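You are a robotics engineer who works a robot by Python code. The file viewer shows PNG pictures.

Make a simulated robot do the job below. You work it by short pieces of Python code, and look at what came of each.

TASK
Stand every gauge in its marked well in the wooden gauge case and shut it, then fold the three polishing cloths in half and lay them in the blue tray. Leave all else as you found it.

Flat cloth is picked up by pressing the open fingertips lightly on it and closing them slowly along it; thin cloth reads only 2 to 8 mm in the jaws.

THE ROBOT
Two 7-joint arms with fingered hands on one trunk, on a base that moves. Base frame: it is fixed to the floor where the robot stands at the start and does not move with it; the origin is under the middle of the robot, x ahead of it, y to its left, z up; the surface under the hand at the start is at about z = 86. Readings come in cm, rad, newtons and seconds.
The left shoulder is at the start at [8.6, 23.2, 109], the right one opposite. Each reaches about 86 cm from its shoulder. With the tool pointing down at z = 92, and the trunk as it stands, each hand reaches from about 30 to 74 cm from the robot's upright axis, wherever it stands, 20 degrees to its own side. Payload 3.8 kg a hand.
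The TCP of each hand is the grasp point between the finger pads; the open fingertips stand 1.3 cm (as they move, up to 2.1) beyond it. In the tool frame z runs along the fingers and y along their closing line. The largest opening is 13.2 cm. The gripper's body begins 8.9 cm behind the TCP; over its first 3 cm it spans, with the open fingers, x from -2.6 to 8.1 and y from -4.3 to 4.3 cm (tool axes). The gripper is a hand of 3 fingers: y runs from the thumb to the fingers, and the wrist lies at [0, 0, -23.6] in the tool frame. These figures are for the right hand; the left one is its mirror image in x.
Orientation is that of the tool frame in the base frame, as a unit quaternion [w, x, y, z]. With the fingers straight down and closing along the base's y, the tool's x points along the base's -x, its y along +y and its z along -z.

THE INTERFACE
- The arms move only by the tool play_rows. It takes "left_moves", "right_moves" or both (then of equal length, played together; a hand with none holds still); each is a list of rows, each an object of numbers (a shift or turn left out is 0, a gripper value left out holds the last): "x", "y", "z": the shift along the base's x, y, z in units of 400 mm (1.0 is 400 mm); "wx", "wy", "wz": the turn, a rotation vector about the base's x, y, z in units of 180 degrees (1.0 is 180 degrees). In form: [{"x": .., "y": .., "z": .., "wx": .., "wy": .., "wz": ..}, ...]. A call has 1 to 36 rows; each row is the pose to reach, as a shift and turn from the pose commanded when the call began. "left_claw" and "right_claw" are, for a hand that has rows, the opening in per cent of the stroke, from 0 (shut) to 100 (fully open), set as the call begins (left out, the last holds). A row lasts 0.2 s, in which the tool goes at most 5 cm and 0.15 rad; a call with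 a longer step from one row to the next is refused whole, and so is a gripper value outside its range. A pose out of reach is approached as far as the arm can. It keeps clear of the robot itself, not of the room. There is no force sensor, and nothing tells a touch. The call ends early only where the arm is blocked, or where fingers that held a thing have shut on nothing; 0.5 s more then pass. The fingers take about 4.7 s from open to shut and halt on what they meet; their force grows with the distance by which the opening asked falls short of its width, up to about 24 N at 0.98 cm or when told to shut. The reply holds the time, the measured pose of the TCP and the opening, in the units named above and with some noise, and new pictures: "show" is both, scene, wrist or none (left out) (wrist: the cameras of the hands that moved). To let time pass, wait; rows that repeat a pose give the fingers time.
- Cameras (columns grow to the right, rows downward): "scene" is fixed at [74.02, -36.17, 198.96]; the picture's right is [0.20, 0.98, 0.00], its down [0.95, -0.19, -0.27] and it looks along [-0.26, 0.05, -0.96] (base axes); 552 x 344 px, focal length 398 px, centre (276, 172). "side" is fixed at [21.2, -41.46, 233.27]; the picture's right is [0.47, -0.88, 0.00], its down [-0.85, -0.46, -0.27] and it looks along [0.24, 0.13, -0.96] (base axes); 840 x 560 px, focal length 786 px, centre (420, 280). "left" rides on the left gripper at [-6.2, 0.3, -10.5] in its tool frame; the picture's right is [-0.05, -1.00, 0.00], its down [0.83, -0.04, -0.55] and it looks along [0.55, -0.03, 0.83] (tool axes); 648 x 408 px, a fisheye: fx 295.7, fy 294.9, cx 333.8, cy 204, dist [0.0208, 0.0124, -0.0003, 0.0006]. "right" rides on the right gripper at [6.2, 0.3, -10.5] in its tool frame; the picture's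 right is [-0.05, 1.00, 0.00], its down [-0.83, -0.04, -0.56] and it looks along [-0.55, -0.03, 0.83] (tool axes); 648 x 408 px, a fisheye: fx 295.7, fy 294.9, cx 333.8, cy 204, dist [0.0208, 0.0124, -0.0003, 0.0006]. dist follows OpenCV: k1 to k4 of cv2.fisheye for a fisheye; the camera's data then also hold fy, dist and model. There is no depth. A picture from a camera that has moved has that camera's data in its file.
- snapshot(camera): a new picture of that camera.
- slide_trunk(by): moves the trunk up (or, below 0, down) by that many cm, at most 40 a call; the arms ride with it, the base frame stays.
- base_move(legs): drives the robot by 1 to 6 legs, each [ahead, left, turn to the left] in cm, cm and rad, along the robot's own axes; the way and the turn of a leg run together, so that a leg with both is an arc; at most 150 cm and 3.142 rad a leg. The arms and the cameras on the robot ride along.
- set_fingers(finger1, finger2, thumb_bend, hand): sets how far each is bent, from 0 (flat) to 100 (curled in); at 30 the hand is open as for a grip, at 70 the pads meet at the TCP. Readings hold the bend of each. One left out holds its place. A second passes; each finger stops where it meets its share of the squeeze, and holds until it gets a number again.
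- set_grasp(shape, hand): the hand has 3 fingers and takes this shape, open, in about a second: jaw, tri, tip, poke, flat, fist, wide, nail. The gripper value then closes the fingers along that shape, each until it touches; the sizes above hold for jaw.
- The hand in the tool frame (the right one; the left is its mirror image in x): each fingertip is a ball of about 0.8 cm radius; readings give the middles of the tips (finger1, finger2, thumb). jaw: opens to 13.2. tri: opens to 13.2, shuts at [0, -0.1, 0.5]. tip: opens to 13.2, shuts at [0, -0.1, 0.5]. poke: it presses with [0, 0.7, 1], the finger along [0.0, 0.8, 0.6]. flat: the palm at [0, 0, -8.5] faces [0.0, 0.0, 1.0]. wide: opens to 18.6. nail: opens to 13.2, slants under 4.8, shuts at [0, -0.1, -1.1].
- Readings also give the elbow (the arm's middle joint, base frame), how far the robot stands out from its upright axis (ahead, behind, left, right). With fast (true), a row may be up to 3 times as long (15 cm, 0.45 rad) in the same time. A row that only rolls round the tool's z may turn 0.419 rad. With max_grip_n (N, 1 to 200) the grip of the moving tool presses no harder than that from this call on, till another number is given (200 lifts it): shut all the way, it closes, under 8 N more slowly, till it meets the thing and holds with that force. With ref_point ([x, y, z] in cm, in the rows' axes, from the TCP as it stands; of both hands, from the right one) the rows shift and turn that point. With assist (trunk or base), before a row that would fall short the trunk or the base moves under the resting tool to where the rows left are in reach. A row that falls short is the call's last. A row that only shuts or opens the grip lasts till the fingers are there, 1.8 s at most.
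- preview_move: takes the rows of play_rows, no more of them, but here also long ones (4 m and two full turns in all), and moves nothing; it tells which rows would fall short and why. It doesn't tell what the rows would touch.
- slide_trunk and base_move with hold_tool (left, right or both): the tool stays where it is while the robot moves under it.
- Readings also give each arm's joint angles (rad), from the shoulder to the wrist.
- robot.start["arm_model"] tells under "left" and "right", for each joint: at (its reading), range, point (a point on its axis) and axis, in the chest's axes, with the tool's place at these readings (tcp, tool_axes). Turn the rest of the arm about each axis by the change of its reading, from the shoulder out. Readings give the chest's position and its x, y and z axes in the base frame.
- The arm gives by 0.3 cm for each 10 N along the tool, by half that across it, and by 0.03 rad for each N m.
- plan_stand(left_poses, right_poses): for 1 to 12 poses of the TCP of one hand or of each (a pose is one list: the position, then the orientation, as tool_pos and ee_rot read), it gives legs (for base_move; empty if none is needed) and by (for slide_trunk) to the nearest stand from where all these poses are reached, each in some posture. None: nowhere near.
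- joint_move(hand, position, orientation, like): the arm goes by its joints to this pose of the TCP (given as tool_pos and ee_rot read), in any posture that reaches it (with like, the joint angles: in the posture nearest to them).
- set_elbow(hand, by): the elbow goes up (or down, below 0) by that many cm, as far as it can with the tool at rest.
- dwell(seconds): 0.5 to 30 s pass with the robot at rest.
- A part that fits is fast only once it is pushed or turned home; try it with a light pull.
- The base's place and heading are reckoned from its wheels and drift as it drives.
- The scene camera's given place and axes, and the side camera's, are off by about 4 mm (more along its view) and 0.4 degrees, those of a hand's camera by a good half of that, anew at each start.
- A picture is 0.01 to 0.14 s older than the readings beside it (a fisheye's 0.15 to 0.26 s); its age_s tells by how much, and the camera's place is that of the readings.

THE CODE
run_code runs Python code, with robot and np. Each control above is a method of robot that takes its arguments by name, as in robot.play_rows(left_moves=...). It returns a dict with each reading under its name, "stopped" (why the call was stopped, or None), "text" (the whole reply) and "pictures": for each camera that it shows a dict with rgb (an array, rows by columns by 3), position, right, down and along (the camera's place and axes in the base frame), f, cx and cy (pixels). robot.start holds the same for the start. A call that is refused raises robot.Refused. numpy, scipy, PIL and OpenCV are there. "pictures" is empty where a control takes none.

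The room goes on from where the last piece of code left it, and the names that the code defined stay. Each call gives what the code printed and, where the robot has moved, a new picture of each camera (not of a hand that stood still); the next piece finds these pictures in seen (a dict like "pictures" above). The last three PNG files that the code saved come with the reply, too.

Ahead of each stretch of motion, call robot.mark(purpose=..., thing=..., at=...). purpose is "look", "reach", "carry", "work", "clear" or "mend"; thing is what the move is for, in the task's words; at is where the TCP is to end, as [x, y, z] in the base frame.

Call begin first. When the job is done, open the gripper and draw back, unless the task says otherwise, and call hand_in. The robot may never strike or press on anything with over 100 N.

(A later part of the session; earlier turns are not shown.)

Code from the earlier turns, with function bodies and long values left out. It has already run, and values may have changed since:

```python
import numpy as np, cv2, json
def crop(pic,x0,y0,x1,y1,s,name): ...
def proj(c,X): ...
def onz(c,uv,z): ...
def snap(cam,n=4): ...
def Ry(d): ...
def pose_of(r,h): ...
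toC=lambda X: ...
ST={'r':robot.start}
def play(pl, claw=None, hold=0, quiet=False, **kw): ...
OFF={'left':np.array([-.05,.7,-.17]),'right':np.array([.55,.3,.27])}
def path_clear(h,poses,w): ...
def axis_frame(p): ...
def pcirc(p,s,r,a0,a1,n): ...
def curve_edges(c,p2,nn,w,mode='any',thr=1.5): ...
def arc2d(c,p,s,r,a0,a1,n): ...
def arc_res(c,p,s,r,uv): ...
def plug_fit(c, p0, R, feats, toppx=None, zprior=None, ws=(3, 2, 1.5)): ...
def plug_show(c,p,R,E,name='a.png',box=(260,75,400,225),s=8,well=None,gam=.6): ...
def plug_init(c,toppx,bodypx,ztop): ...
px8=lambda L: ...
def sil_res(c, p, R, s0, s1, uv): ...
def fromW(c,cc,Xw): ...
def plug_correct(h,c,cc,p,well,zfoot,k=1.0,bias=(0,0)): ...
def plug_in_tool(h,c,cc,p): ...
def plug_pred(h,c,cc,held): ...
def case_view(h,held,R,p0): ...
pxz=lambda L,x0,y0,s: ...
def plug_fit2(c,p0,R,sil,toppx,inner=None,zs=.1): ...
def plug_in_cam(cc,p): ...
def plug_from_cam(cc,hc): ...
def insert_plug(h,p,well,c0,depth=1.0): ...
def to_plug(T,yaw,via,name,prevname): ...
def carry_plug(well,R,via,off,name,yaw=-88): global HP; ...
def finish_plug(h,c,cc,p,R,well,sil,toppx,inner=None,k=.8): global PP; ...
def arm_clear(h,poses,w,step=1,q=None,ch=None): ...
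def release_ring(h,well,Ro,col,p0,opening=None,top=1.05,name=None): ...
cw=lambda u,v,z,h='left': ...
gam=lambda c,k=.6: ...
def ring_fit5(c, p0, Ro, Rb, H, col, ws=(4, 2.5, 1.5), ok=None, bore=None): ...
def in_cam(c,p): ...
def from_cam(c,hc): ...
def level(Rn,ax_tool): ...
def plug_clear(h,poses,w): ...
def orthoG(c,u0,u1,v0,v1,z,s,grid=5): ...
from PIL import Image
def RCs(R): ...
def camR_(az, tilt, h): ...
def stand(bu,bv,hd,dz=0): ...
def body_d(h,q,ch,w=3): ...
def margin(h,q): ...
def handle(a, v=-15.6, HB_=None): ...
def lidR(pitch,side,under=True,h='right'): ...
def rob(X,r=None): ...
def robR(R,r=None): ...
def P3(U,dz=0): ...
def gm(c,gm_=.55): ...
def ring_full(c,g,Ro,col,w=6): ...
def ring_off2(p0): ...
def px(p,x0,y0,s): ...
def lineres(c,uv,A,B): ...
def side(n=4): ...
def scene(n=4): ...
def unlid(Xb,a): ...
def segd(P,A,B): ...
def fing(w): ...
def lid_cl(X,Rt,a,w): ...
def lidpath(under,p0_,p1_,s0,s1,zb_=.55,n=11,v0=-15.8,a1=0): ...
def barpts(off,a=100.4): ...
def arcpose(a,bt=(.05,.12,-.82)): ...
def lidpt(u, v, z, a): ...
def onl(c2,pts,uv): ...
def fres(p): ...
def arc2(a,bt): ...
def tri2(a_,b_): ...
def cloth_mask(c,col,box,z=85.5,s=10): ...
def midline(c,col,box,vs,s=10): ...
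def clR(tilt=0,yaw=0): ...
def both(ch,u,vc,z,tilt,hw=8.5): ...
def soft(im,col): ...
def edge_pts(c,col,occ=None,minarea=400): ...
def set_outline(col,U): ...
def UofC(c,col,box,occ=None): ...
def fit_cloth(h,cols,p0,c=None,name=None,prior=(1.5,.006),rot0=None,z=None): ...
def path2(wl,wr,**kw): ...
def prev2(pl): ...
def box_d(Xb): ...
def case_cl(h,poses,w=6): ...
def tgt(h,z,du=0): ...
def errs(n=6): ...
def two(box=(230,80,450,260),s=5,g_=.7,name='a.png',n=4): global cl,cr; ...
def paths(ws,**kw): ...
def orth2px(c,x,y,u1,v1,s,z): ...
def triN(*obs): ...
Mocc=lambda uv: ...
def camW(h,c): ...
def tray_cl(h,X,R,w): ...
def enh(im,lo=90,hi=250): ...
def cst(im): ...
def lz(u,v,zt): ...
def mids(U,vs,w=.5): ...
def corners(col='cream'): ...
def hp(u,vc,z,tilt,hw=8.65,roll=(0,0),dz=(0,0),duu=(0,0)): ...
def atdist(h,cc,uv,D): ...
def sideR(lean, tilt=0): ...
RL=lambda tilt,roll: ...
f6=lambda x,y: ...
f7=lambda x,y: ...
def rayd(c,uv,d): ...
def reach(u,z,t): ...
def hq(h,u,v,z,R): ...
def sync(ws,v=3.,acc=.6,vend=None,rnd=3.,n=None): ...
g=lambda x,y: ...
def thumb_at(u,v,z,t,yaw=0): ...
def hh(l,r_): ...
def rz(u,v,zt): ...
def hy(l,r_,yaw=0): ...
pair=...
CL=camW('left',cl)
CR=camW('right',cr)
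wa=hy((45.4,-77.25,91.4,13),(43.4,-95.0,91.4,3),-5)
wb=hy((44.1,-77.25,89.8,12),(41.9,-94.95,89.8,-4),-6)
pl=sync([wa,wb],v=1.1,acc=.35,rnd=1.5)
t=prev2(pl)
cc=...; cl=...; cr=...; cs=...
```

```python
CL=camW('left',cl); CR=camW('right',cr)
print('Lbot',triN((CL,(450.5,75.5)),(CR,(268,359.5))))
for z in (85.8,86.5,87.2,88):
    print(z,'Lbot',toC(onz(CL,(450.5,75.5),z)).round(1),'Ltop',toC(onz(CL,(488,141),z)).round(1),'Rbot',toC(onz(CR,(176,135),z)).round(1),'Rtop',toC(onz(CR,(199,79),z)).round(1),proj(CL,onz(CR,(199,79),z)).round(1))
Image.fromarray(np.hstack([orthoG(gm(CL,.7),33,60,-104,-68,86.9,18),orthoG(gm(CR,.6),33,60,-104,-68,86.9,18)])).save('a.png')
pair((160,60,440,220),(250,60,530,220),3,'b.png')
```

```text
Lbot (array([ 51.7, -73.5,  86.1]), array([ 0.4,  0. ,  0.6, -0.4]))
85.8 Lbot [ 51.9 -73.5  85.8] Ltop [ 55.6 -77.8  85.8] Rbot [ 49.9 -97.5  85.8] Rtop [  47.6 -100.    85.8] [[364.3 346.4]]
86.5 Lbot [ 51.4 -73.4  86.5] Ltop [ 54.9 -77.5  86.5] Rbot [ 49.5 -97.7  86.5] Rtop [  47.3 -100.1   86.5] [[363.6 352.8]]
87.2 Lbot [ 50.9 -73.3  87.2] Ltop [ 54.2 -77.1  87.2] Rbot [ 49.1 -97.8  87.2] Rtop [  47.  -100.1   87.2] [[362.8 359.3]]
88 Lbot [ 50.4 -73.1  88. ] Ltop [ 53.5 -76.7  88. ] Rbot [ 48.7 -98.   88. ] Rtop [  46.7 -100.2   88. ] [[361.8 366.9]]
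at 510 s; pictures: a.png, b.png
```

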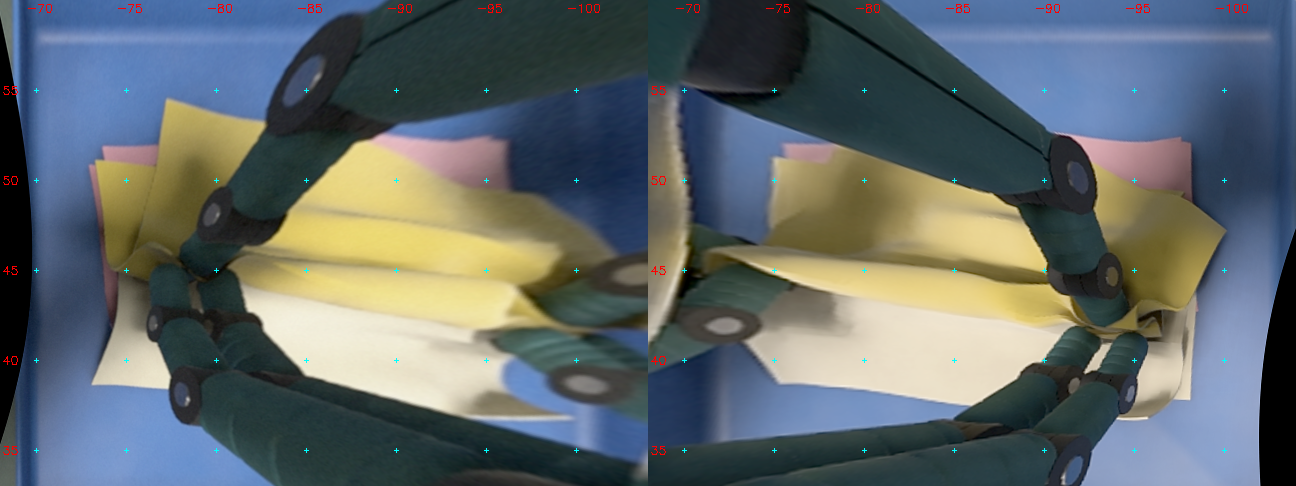

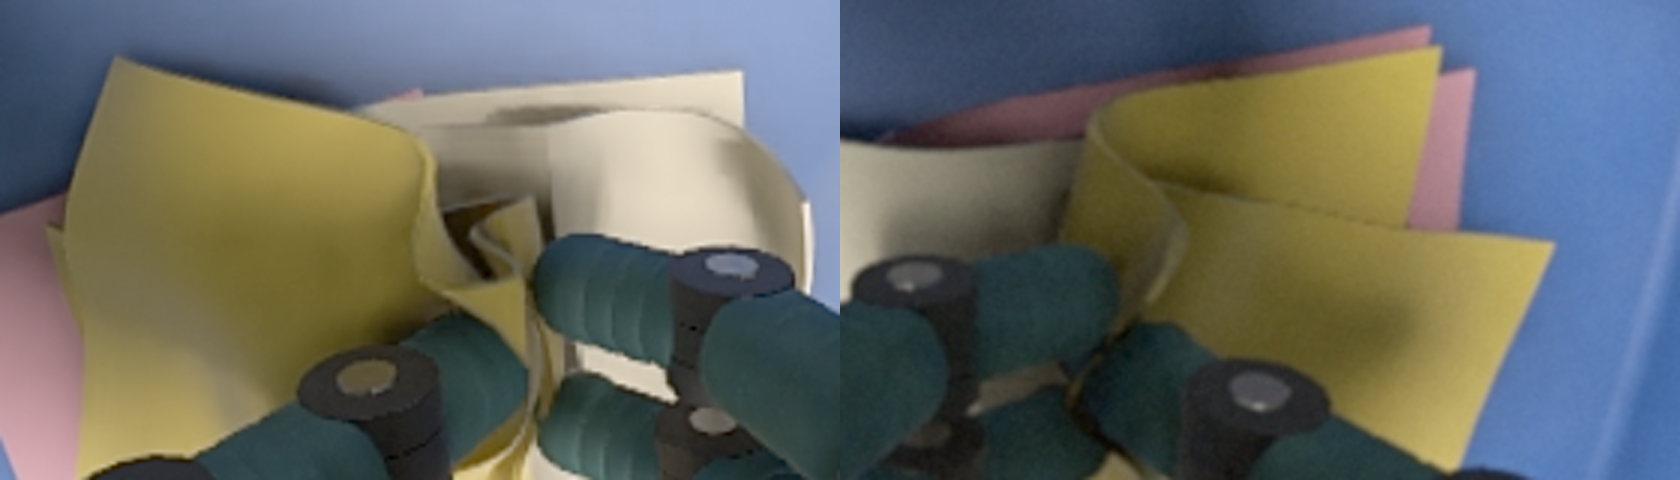

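```python
wb={'left':hq('left',42.2,-77.1,89.4,clR(9,-2))}
pl=sync([wb],v=.7,acc=.3); print(len(pl['left']))
robot.mark(purpose='work',thing='yellow polishing cloth',at=[float(x) for x in wb['left'][0]])
r=play(pl)
cr=snap('right'); cl=snap('left'); cc=scene(); cs=side()
pair((130,40,430,390),(230,40,530,390),2.5,'a.png')
crop(cc,0,220,160,344,6,'b.png')
```

```text
5
t=511.2 stop=None base=[-1.44, -107.03, -0.07] chest=[2.38, -107.18, 107.46]
 left pos [65.45, -103.09, 89.53] w 0.59 q [2.06, 0.7, -1.35, 1.06, -1.58, 1.49, 0.77] elb [40.8, -81.51, 111.57]
  err [0.02 0.06 0.03] [ 0.14 -0.02 -0.14] tips [[-1.22, 0.51, 0.34], [1.18, 0.46, 0.24], [0.05, -0.59, 0.07]]
at 513 s; pictures: scene, left, side, a.png, b.png
```

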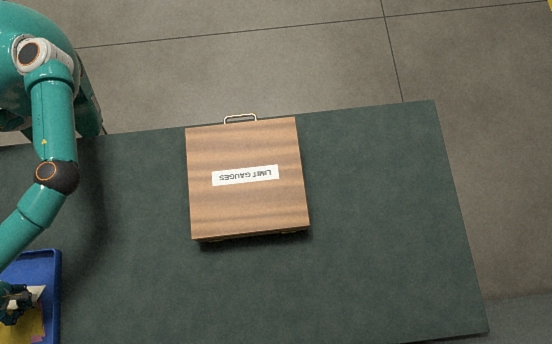

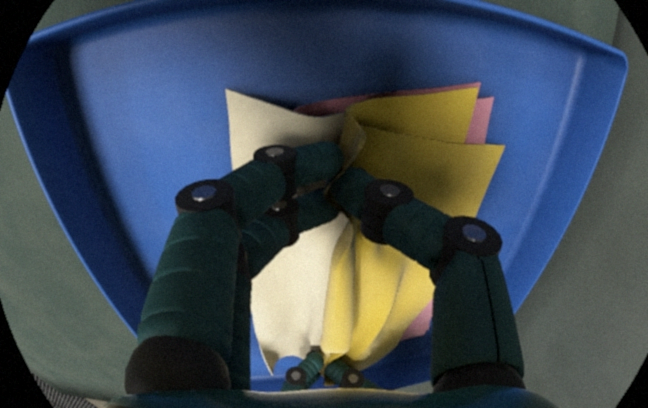

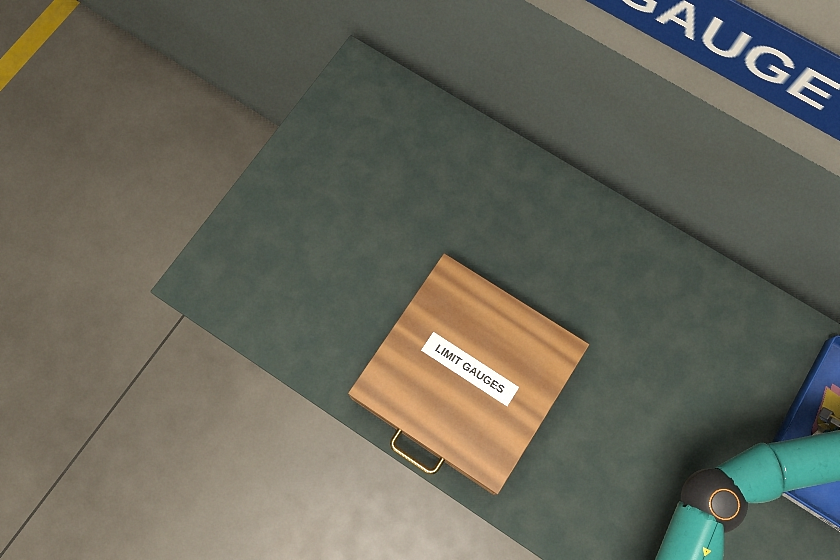

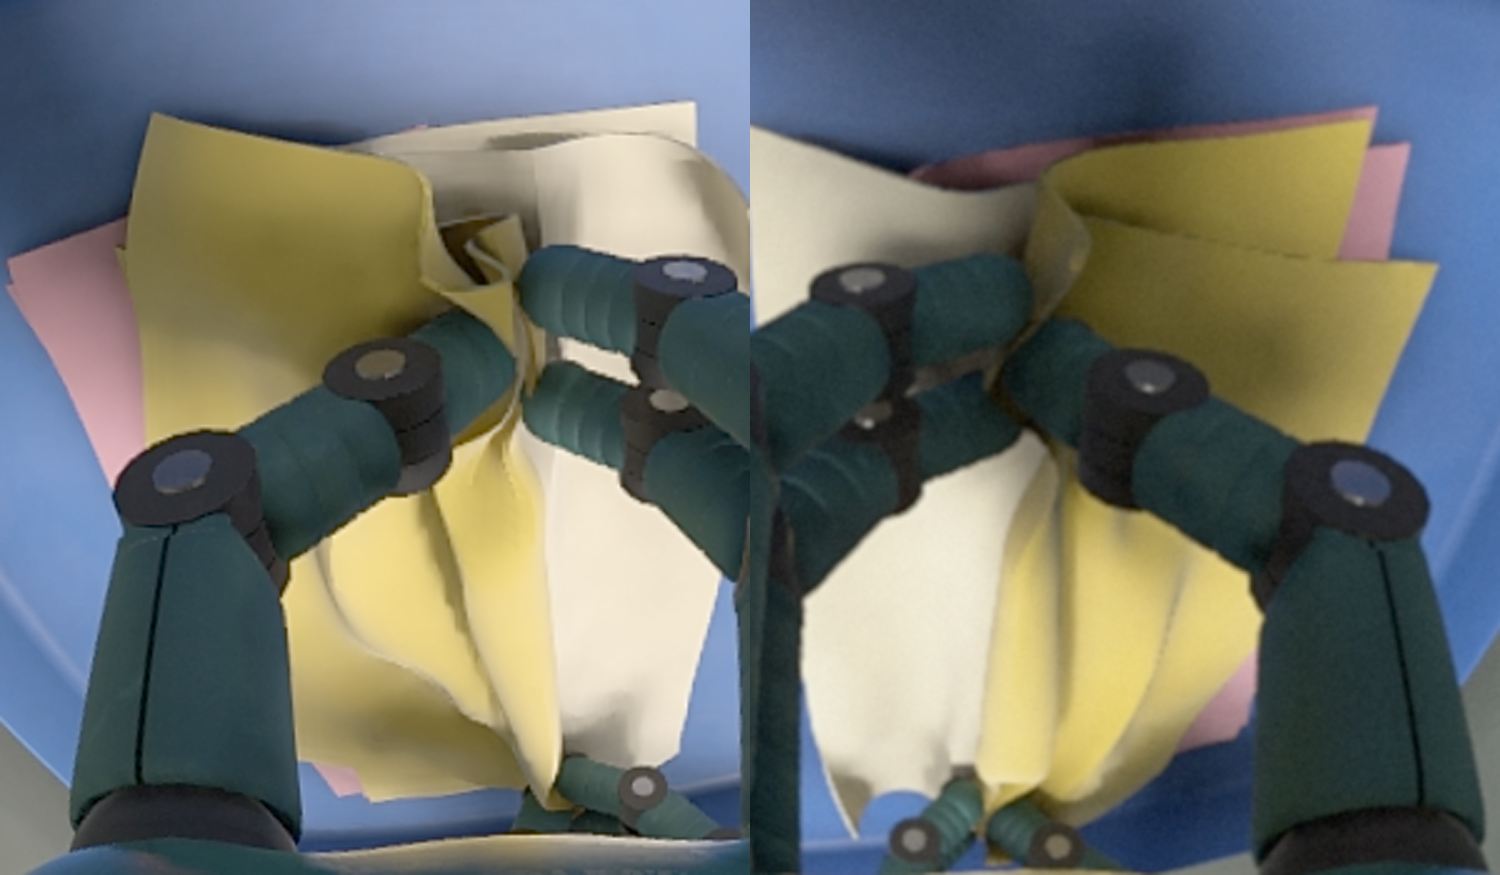

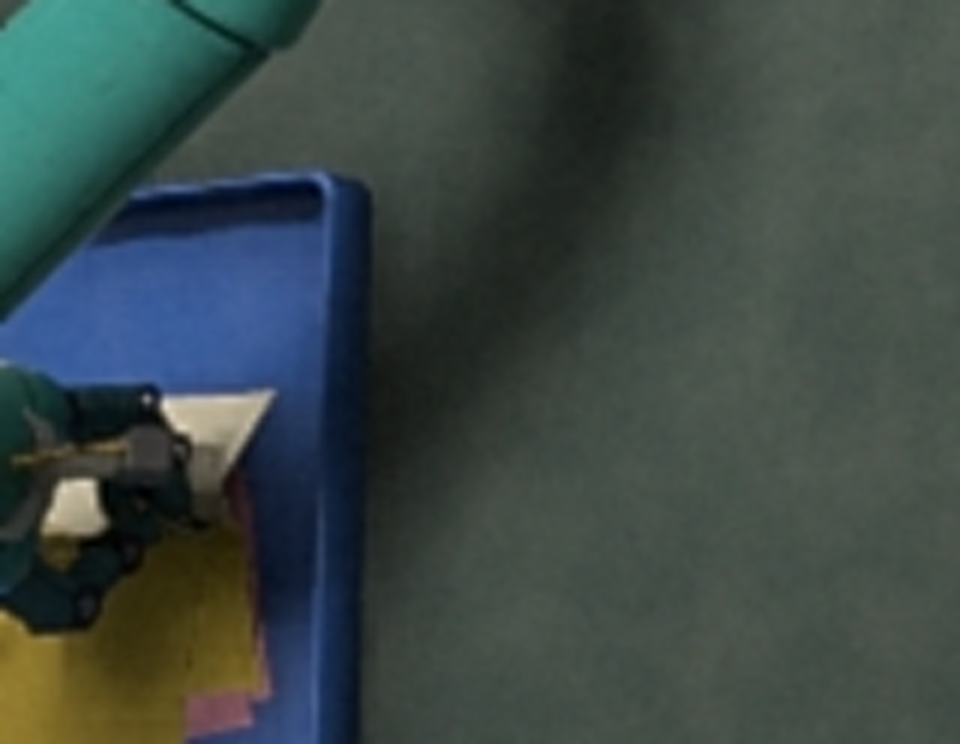

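```python
CL=camW('left',cl); CR=camW('right',cr)
print('Lbot',triN((CL,(479,88)),(CR,(279,361))))
for z in (85.8,86.5,87.2):
    print(z,'Lbot',toC(onz(CL,(479,88),z)).round(1),'Ltop',toC(onz(CL,(505.5,145),z)).round(1),'Rbot',toC(onz(CR,(176.5,139),z)).round(1),'Rtop',toC(onz(CR,(191,85),z)).round(1),'pinkL',toC(onz(CL,(494,97),z)).round(1))
Image.fromarray(np.hstack([orthoG(gm(CL,.7),33,60,-104,-68,86.9,18),orthoG(gm(CR,.6),33,60,-104,-68,86.9,18)])).save('a.png')
pair((220,200,420,390),(290,200,490,390),4,'b.png',.9,1.)
```

```text
Lbot (array([ 50.7, -73.2,  86.2]), array([ 0.1,  0. ,  0.1, -0.1]))
85.8 Lbot [ 51.  -73.3  85.8] Ltop [ 54.1 -76.7  85.8] Rbot [ 50.  -97.2  85.8] Rtop [ 48.1 -99.8  85.8] pinkL [ 52.2 -73.7  85.8]
86.5 Lbot [ 50.5 -73.1  86.5] Ltop [ 53.4 -76.4  86.5] Rbot [ 49.6 -97.4  86.5] Rtop [ 47.8 -99.9  86.5] pinkL [ 51.6 -73.5  86.5]
87.2 Lbot [ 49.9 -73.   87.2] Ltop [ 52.7 -76.1  87.2] Rbot [ 49.2 -97.6  87.2] Rtop [  47.5 -100.    87.2] pinkL [ 51.  -73.4  87.2]
at 513 s; pictures: a.png, b.png
```

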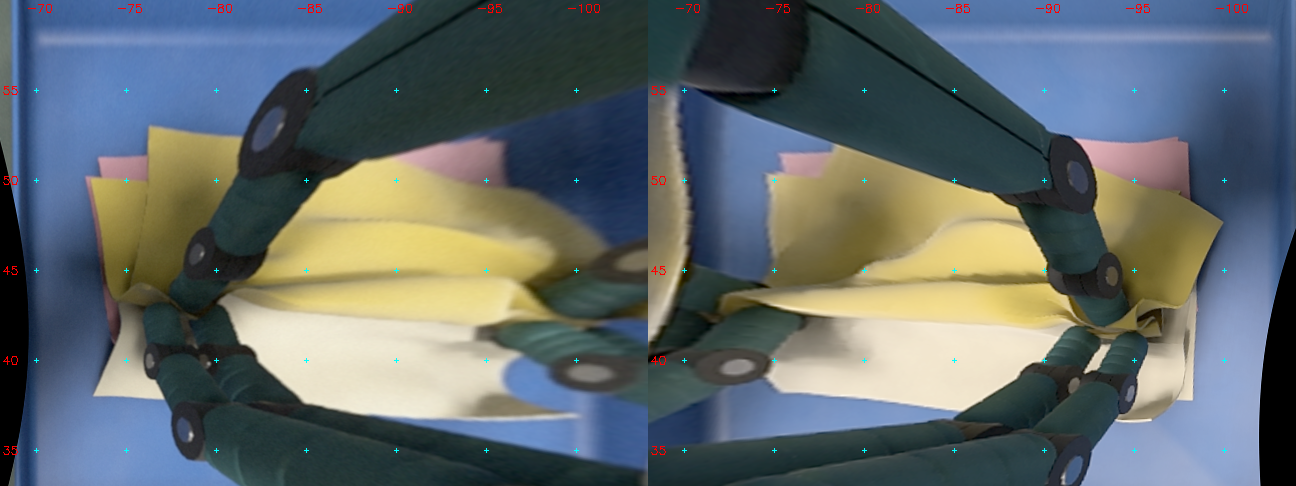

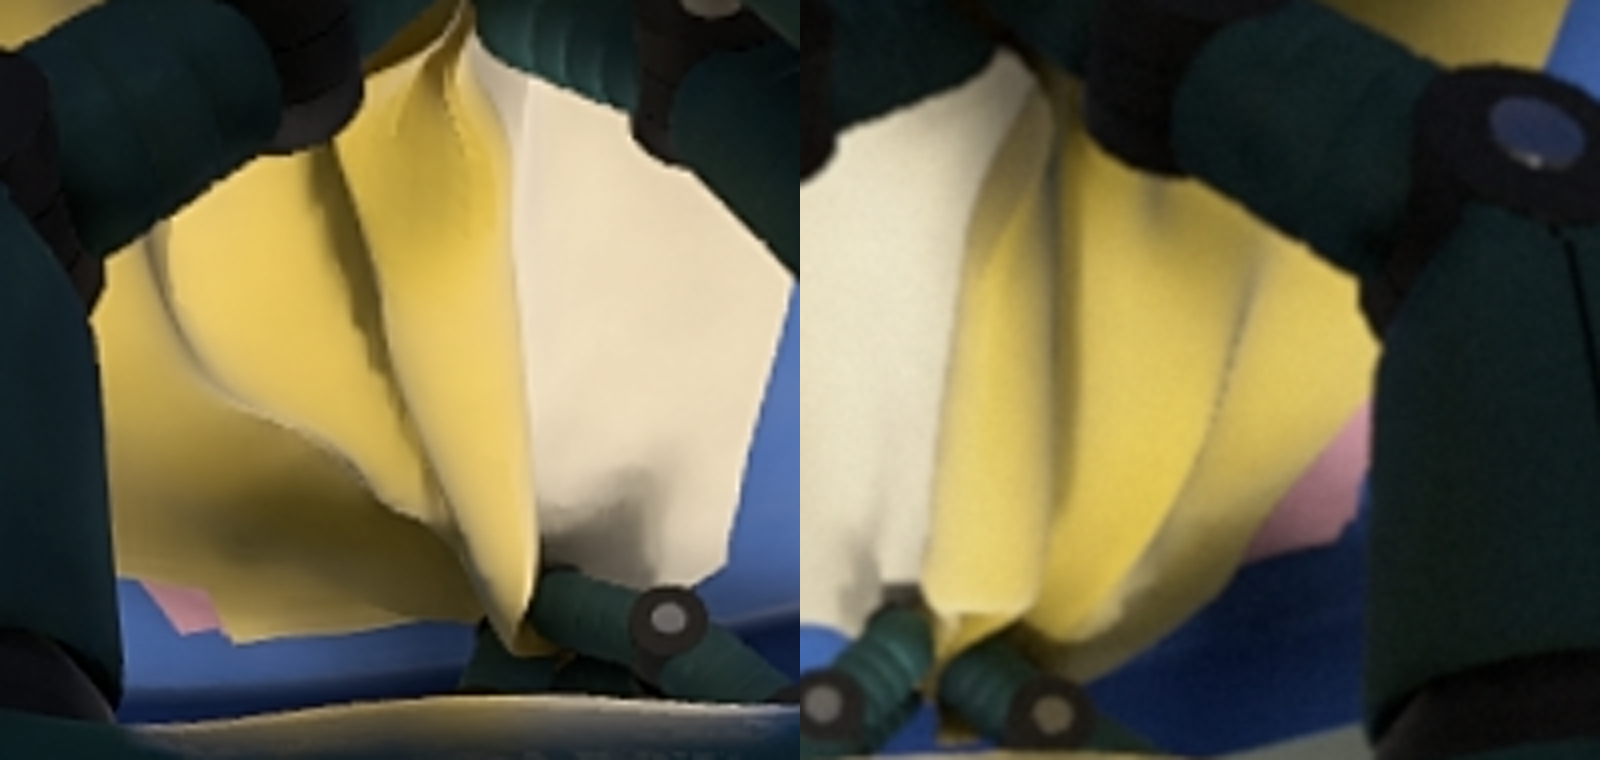

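```python
us=[42.1,41.85,41.4,40.9,40.4,39.9,39.45,39.15]
zs=[89.45,89.55,89.7,89.8,89.9,89.95,89.95,89.95]
ts=np.linspace(8,-1,len(us))
pl={'left':[hq('left',u,-77.05,z,clR(t,-2)) for u,z,t in zip(us,zs,ts)]}
robot.mark(purpose='work',thing='yellow polishing cloth',at=[float(x) for x in pl['left'][-1][0]])
r=play(pl,claw=3.0)
cr=snap('right'); cl=snap('left'); cc=scene(); cs=side()
pair((130,40,430,390),(250,40,550,390),2.5,'a.png')
crop(cc,0,220,160,344,6,'b.png')
```

```text
t=514.5 stop=None base=[-1.44, -107.04, -0.07] chest=[2.38, -107.2, 107.46]
 left pos [62.47, -102.85, 90.08] w 3.14 q [2.07, 0.66, -1.33, 0.98, -1.47, 1.64, 0.72] elb [40.81, -82.7, 111.7]
  err [0.03 0.   0.01] [-0.15 -0.1  -0.06] tips [[-1.17, 2.3, 0.53], [1.23, 2.27, 0.53], [0.02, -2.39, 0.38]]
at 516 s; pictures: scene, left, side, a.png, b.png
```

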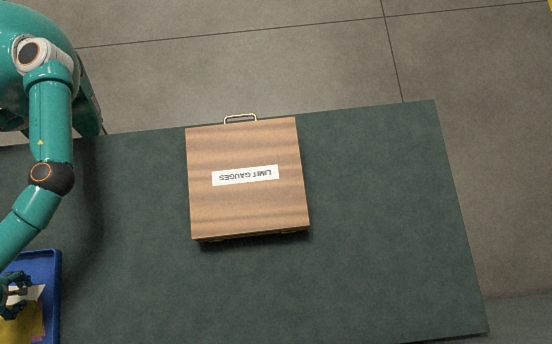

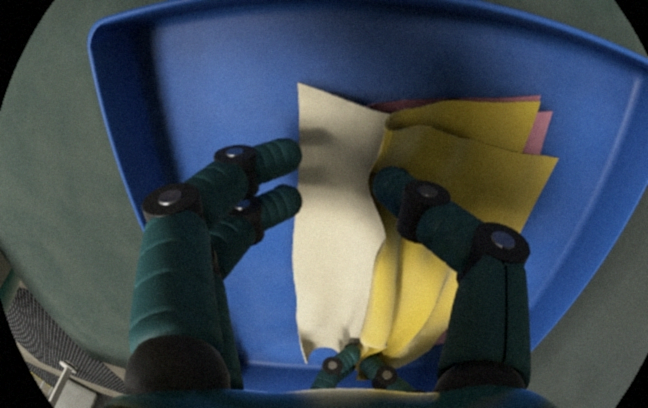

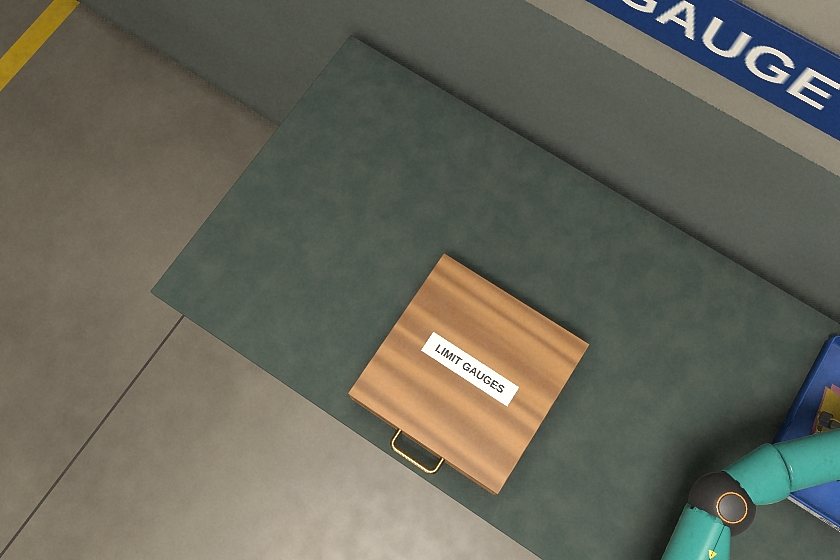

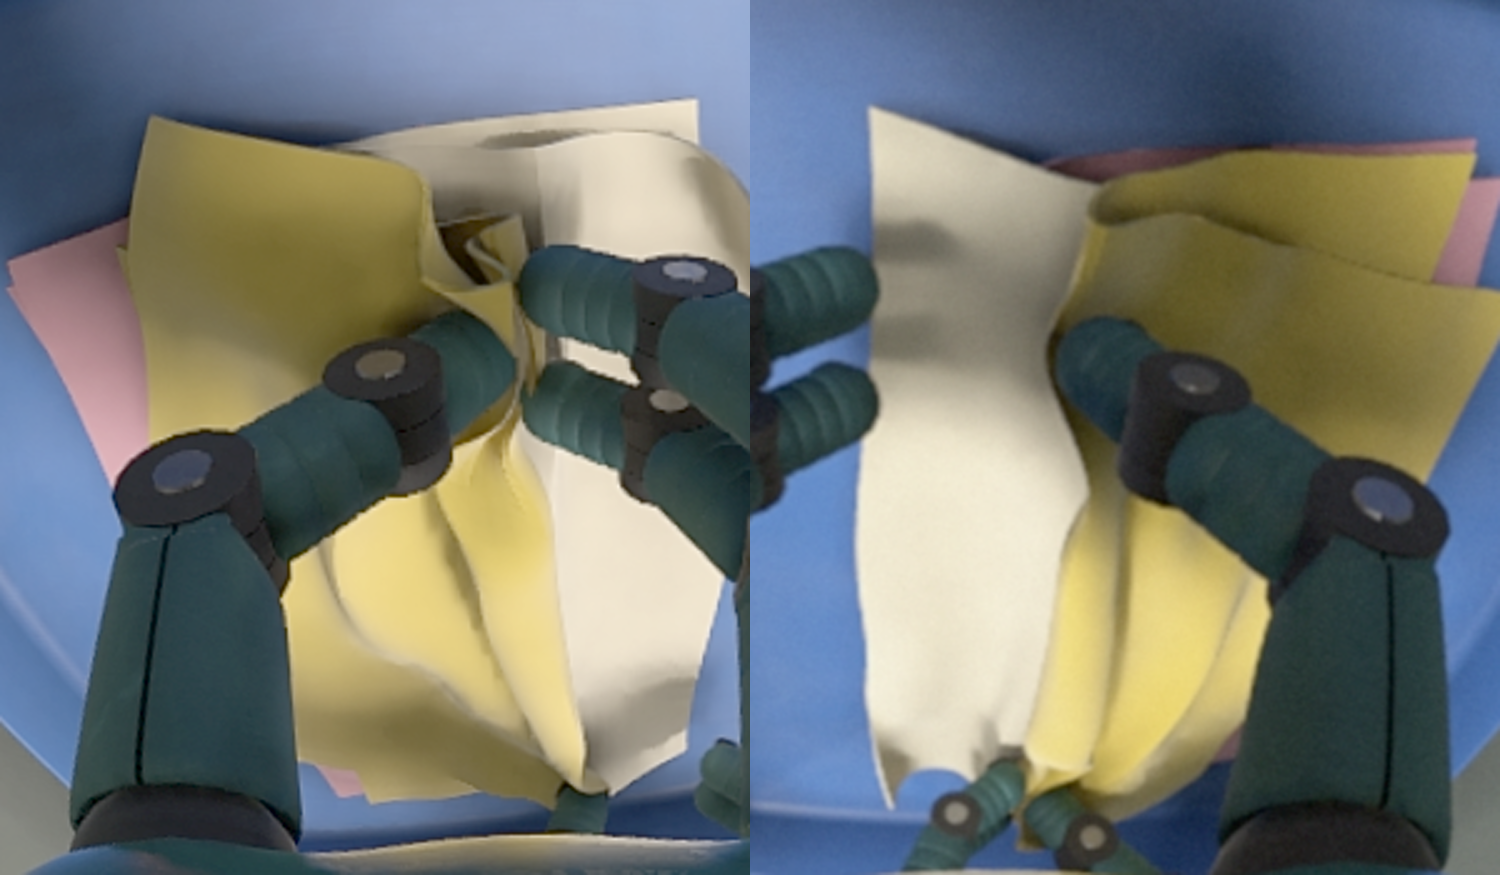

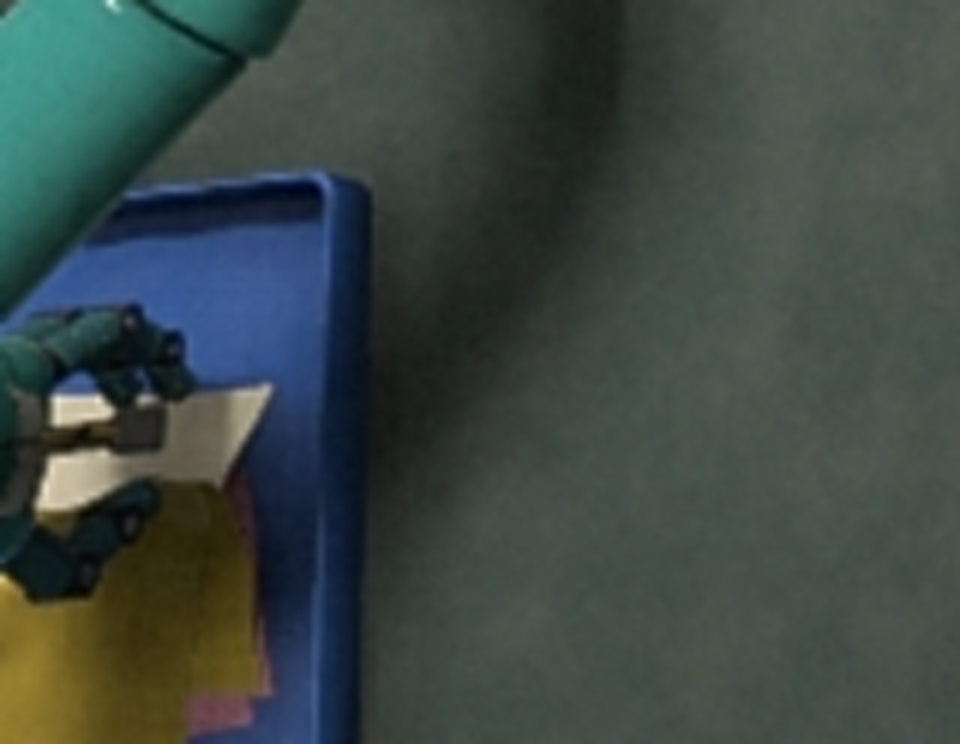

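```python
CL=camW('left',cl); CR=camW('right',cr)
print('Lbot',triN((CL,(540.5,101)),(CR,(279,361.5)),(cc,(43.3,335.7))))
print('Ltop',triN((CL,(558,157.5)),(cc,(31,342))))
for z in (85.8,86.5,87.2):
    print(z,'Lbot',toC(onz(CL,(540.5,101),z)).round(1),'Ltop',toC(onz(CL,(558,157.5),z)).round(1),'Rbot',toC(onz(CR,(177,139),z)).round(1),'Rtop',toC(onz(CR,(190.5,86.5),z)).round(1))
Image.fromarray(np.hstack([orthoG(gm(CL,.7),33,60,-104,-68,87.5,18),orthoG(gm(cc,.6),33,60,-104,-68,87.5,18)])).save('a.png')
pair((300,290,460,380),(350,90,510,180),5,'b.png',.7,.7)
cc8=scene(10); crop(gm(cc8,.6),0,280,64,344,14,'c.png')
```

```text
Lbot (array([ 50.7, -73.1,  86.2]), array([ 0.4, -0.1,  0.2, -0.5, -0.4, -1. ]))
Ltop (array([ 52. , -75.9,  87.5]), array([-0.1, -0.5, -1.9,  0.3]))
85.8 Lbot [ 51.  -73.2  85.8] Ltop [ 53.8 -76.6  85.8] Rbot [ 49.9 -97.2  85.8] Rtop [ 48.2 -99.8  85.8]
86.5 Lbot [ 50.4 -73.1  86.5] Ltop [ 53.1 -76.3  86.5] Rbot [ 49.5 -97.4  86.5] Rtop [ 47.9 -99.8  86.5]
87.2 Lbot [ 49.9 -73.   87.2] Ltop [ 52.4 -76.   87.2] Rbot [ 49.1 -97.6  87.2] Rtop [ 47.5 -99.9  87.2]
at 520 s; pictures: a.png, b.png, c.png
```

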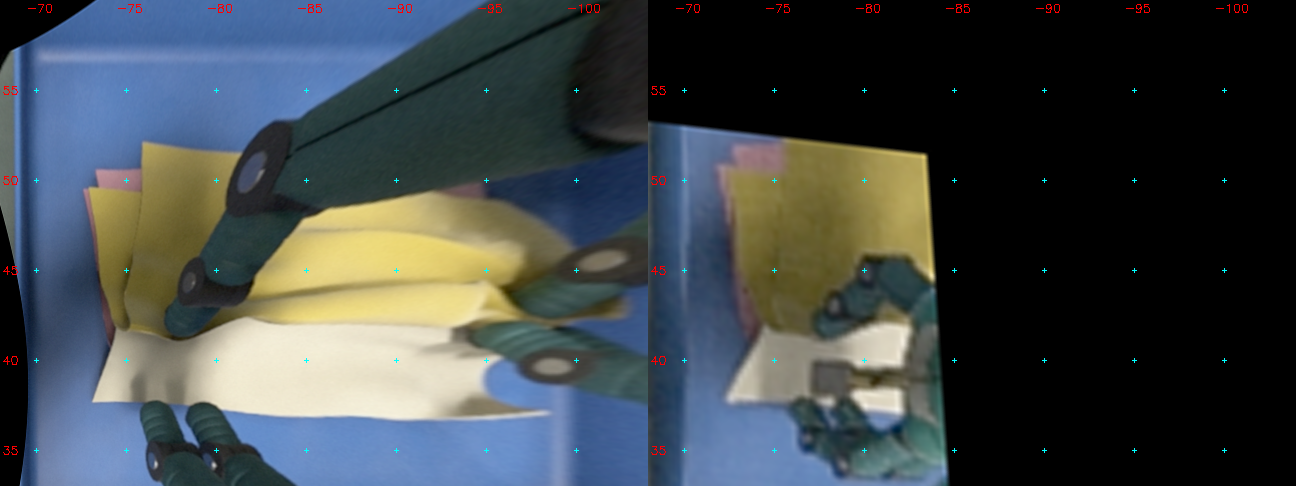

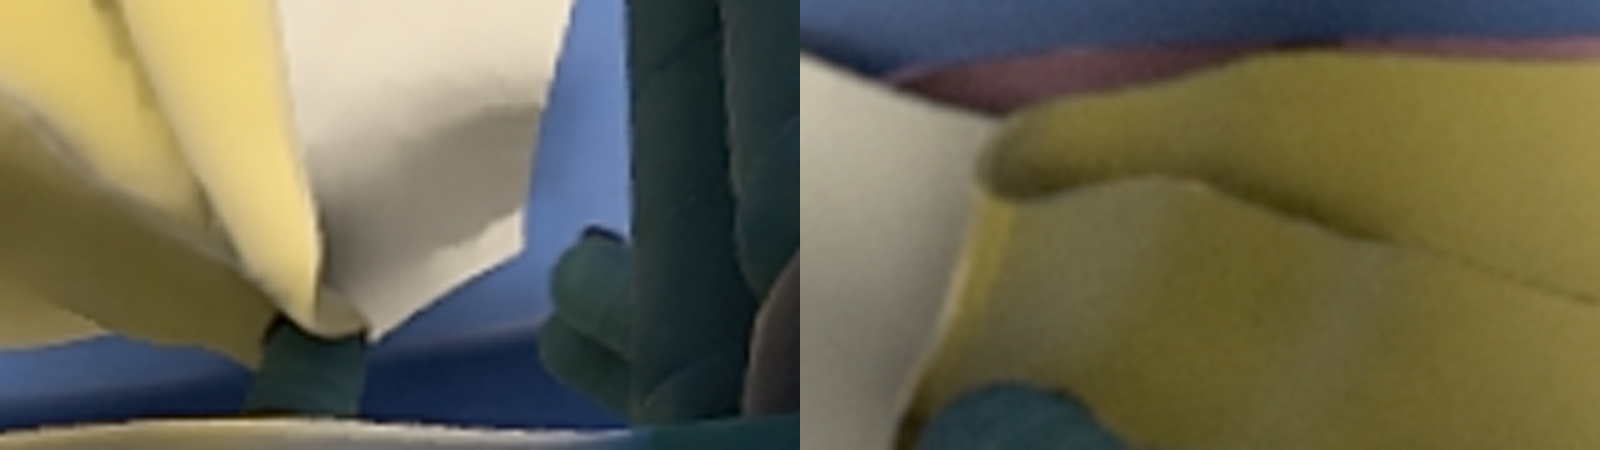

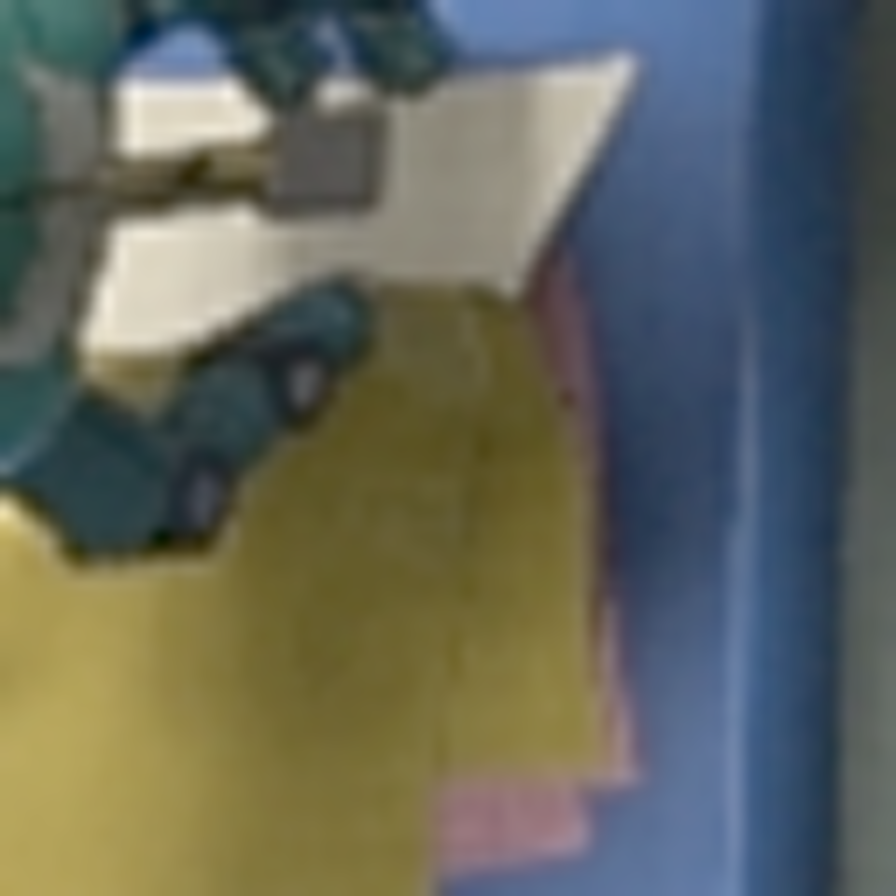

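```python
def onv(c,uv,v):
    P=toC(c['position']); Q=toC(onz(c,uv,80.)); t=(v-P[1])/(Q[1]-P[1]); return P+t*(Q-P)
from scipy.optimize import minimize_scalar
# top side edge in left cam
eL=np.array([(387,128),(391,130),(400,129),(412,126),(421,125),(432,127),(445,132),(462,138),(480,142),(510,150),(540,155),(558,157.5)],float)
sil=np.array([(320,357),(330,357),(340,358.5),(346,361),(352,364)],float)
for uv in sil:
    best=None
    for z in np.arange(86,91,.05):
        X=onz(CR,uv,z); p=proj(CL,X)[0]; e=abs(p[1]-np.interp(p[0],eL[:,0],eL[:,1]))
        if best is None or e<best[0]: best=(e,toC(X).round(1),p.round())
    print(uv,best)
print('thumb',toC(pose_of(ST['r'],'left')[0]+OFF['left']+pose_of(ST['r'],'left')[1]@np.array([0,-2.39,.38])).round(2))
print('cream edge',[onv(CR,uv,-74.6).round(1) for uv in ((375,358),(385,350))], 'ybot',[onv(CR,uv,-73.2).round(1) for uv in ((290,361),(305,359),(318,357))])
crop(gm(cr,.6),250,300,420,380,8,'a.png')
```

```text
[320. 357.] (np.float64(0.8806343473251275), array([ 46. , -75.4,  87.3]), array([468., 138.]))
[330. 357.] (np.float64(0.016350040969541624), array([ 45. , -75.3,  87.4]), array([452., 134.]))
[340.  358.5] (np.float64(0.5168905137386446), array([ 44.1, -75. ,  87.5]), array([437., 128.]))
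[346. 361.] (np.float64(1.1893267117753652), array([ 43.6, -74.9,  87.8]), array([429., 128.]))
[352. 364.] (np.float64(0.8451320102070099), array([ 43.1, -74.7,  88.1]), array([420., 124.]))
thumb [ 41.62 -77.14  89.56]
cream edge [array([ 40.9, -74.6,  87.9]), array([ 39.8, -74.6,  87.2])] ybot [array([ 49.5, -73.2,  86.4]), array([ 47.9, -73.2,  86.3]), array([ 46.5, -73.2,  86.2])]
at 520 s; pictures: a.png
```

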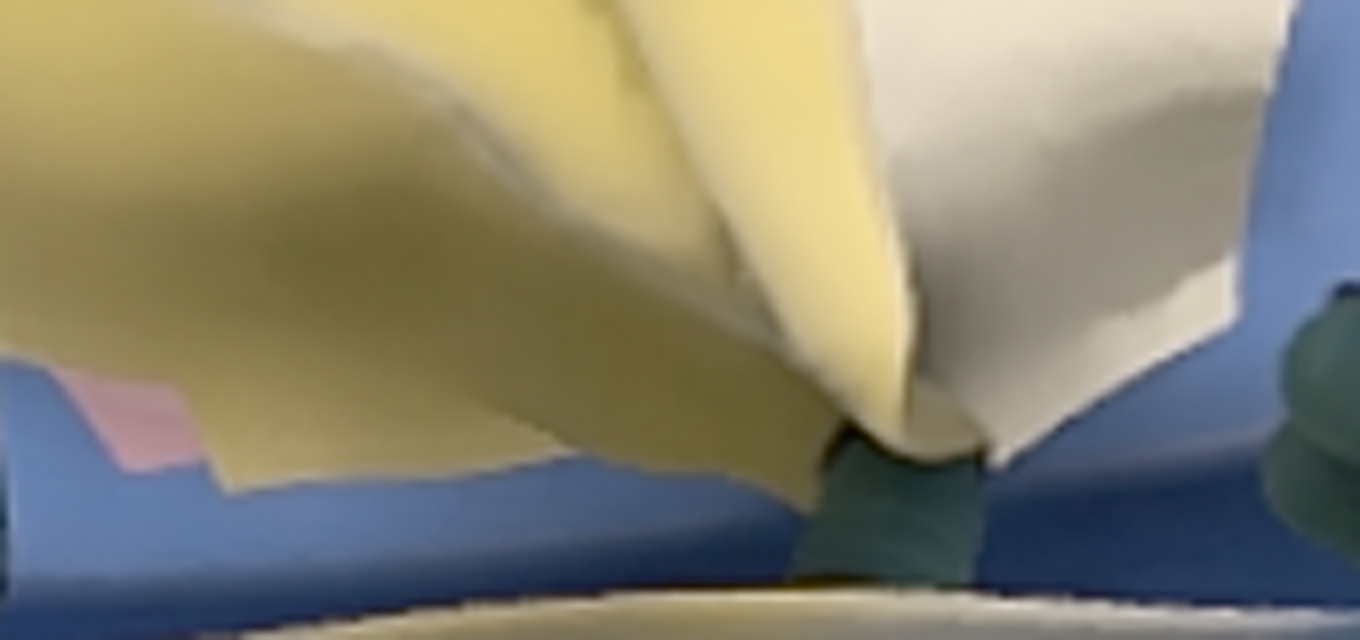

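```python
def tipw(h,U,R,tip):  # pose that puts tool-frame point 'tip' at case-frame U
    X,R_=hq(h,*U,R); return (X-R_@np.array(tip),R_)
th=np.array([0,-2.39,.38]); R_=clR(-3,-2)
W=[(41.9,-77.1,90.3),(43.2,-77.0,90.35),(44.3,-76.9,89.8),(44.4,-76.9,89.0),(44.0,-76.9,88.7),(43.5,-76.9,88.85),(43.0,-76.9,89.05),(42.5,-76.9,89.25),(42.0,-76.9,89.4)]
pl={'left':[tipw('left',w,R_,th) for w in W]}
robot.mark(purpose='work',thing='yellow polishing cloth',at=[float(x) for x in pl['left'][-1][0]])
r=play(pl)
def look():
    global cr,cl,cc,CL,CR
    cr=snap('right'); cl=snap('left'); cc=scene(); CL=camW('left',cl); CR=camW('right',cr)
    pair((130,40,430,390),(280,40,580,390),2.5,'a.png')
    Image.fromarray(np.hstack([orthoG(gm(CL,.7),33,60,-104,-68,86.6,18),orthoG(gm(CR,.6),33,60,-104,-68,86.6,18)])).save('b.png')
    crop(gm(cc,.6),0,280,64,344,10,'c.png')
look()
```

```text
t=522.1 stop=None base=[-1.44, -107.04, -0.07] chest=[2.38, -107.19, 107.46]
 left pos [62.9, -102.62, 90.0] w 3.14 q [2.08, 0.62, -1.33, 0.87, -1.46, 1.67, 0.66] elb [40.91, -84.01, 111.6]
  err [-0.    0.03 -0.01] [-0.02 -0.08 -0.06] tips [[-1.17, 2.3, 0.53], [1.23, 2.27, 0.53], [0.02, -2.39, 0.38]]
at 523 s; pictures: scene, left, side, a.png, b.png, c.png
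```

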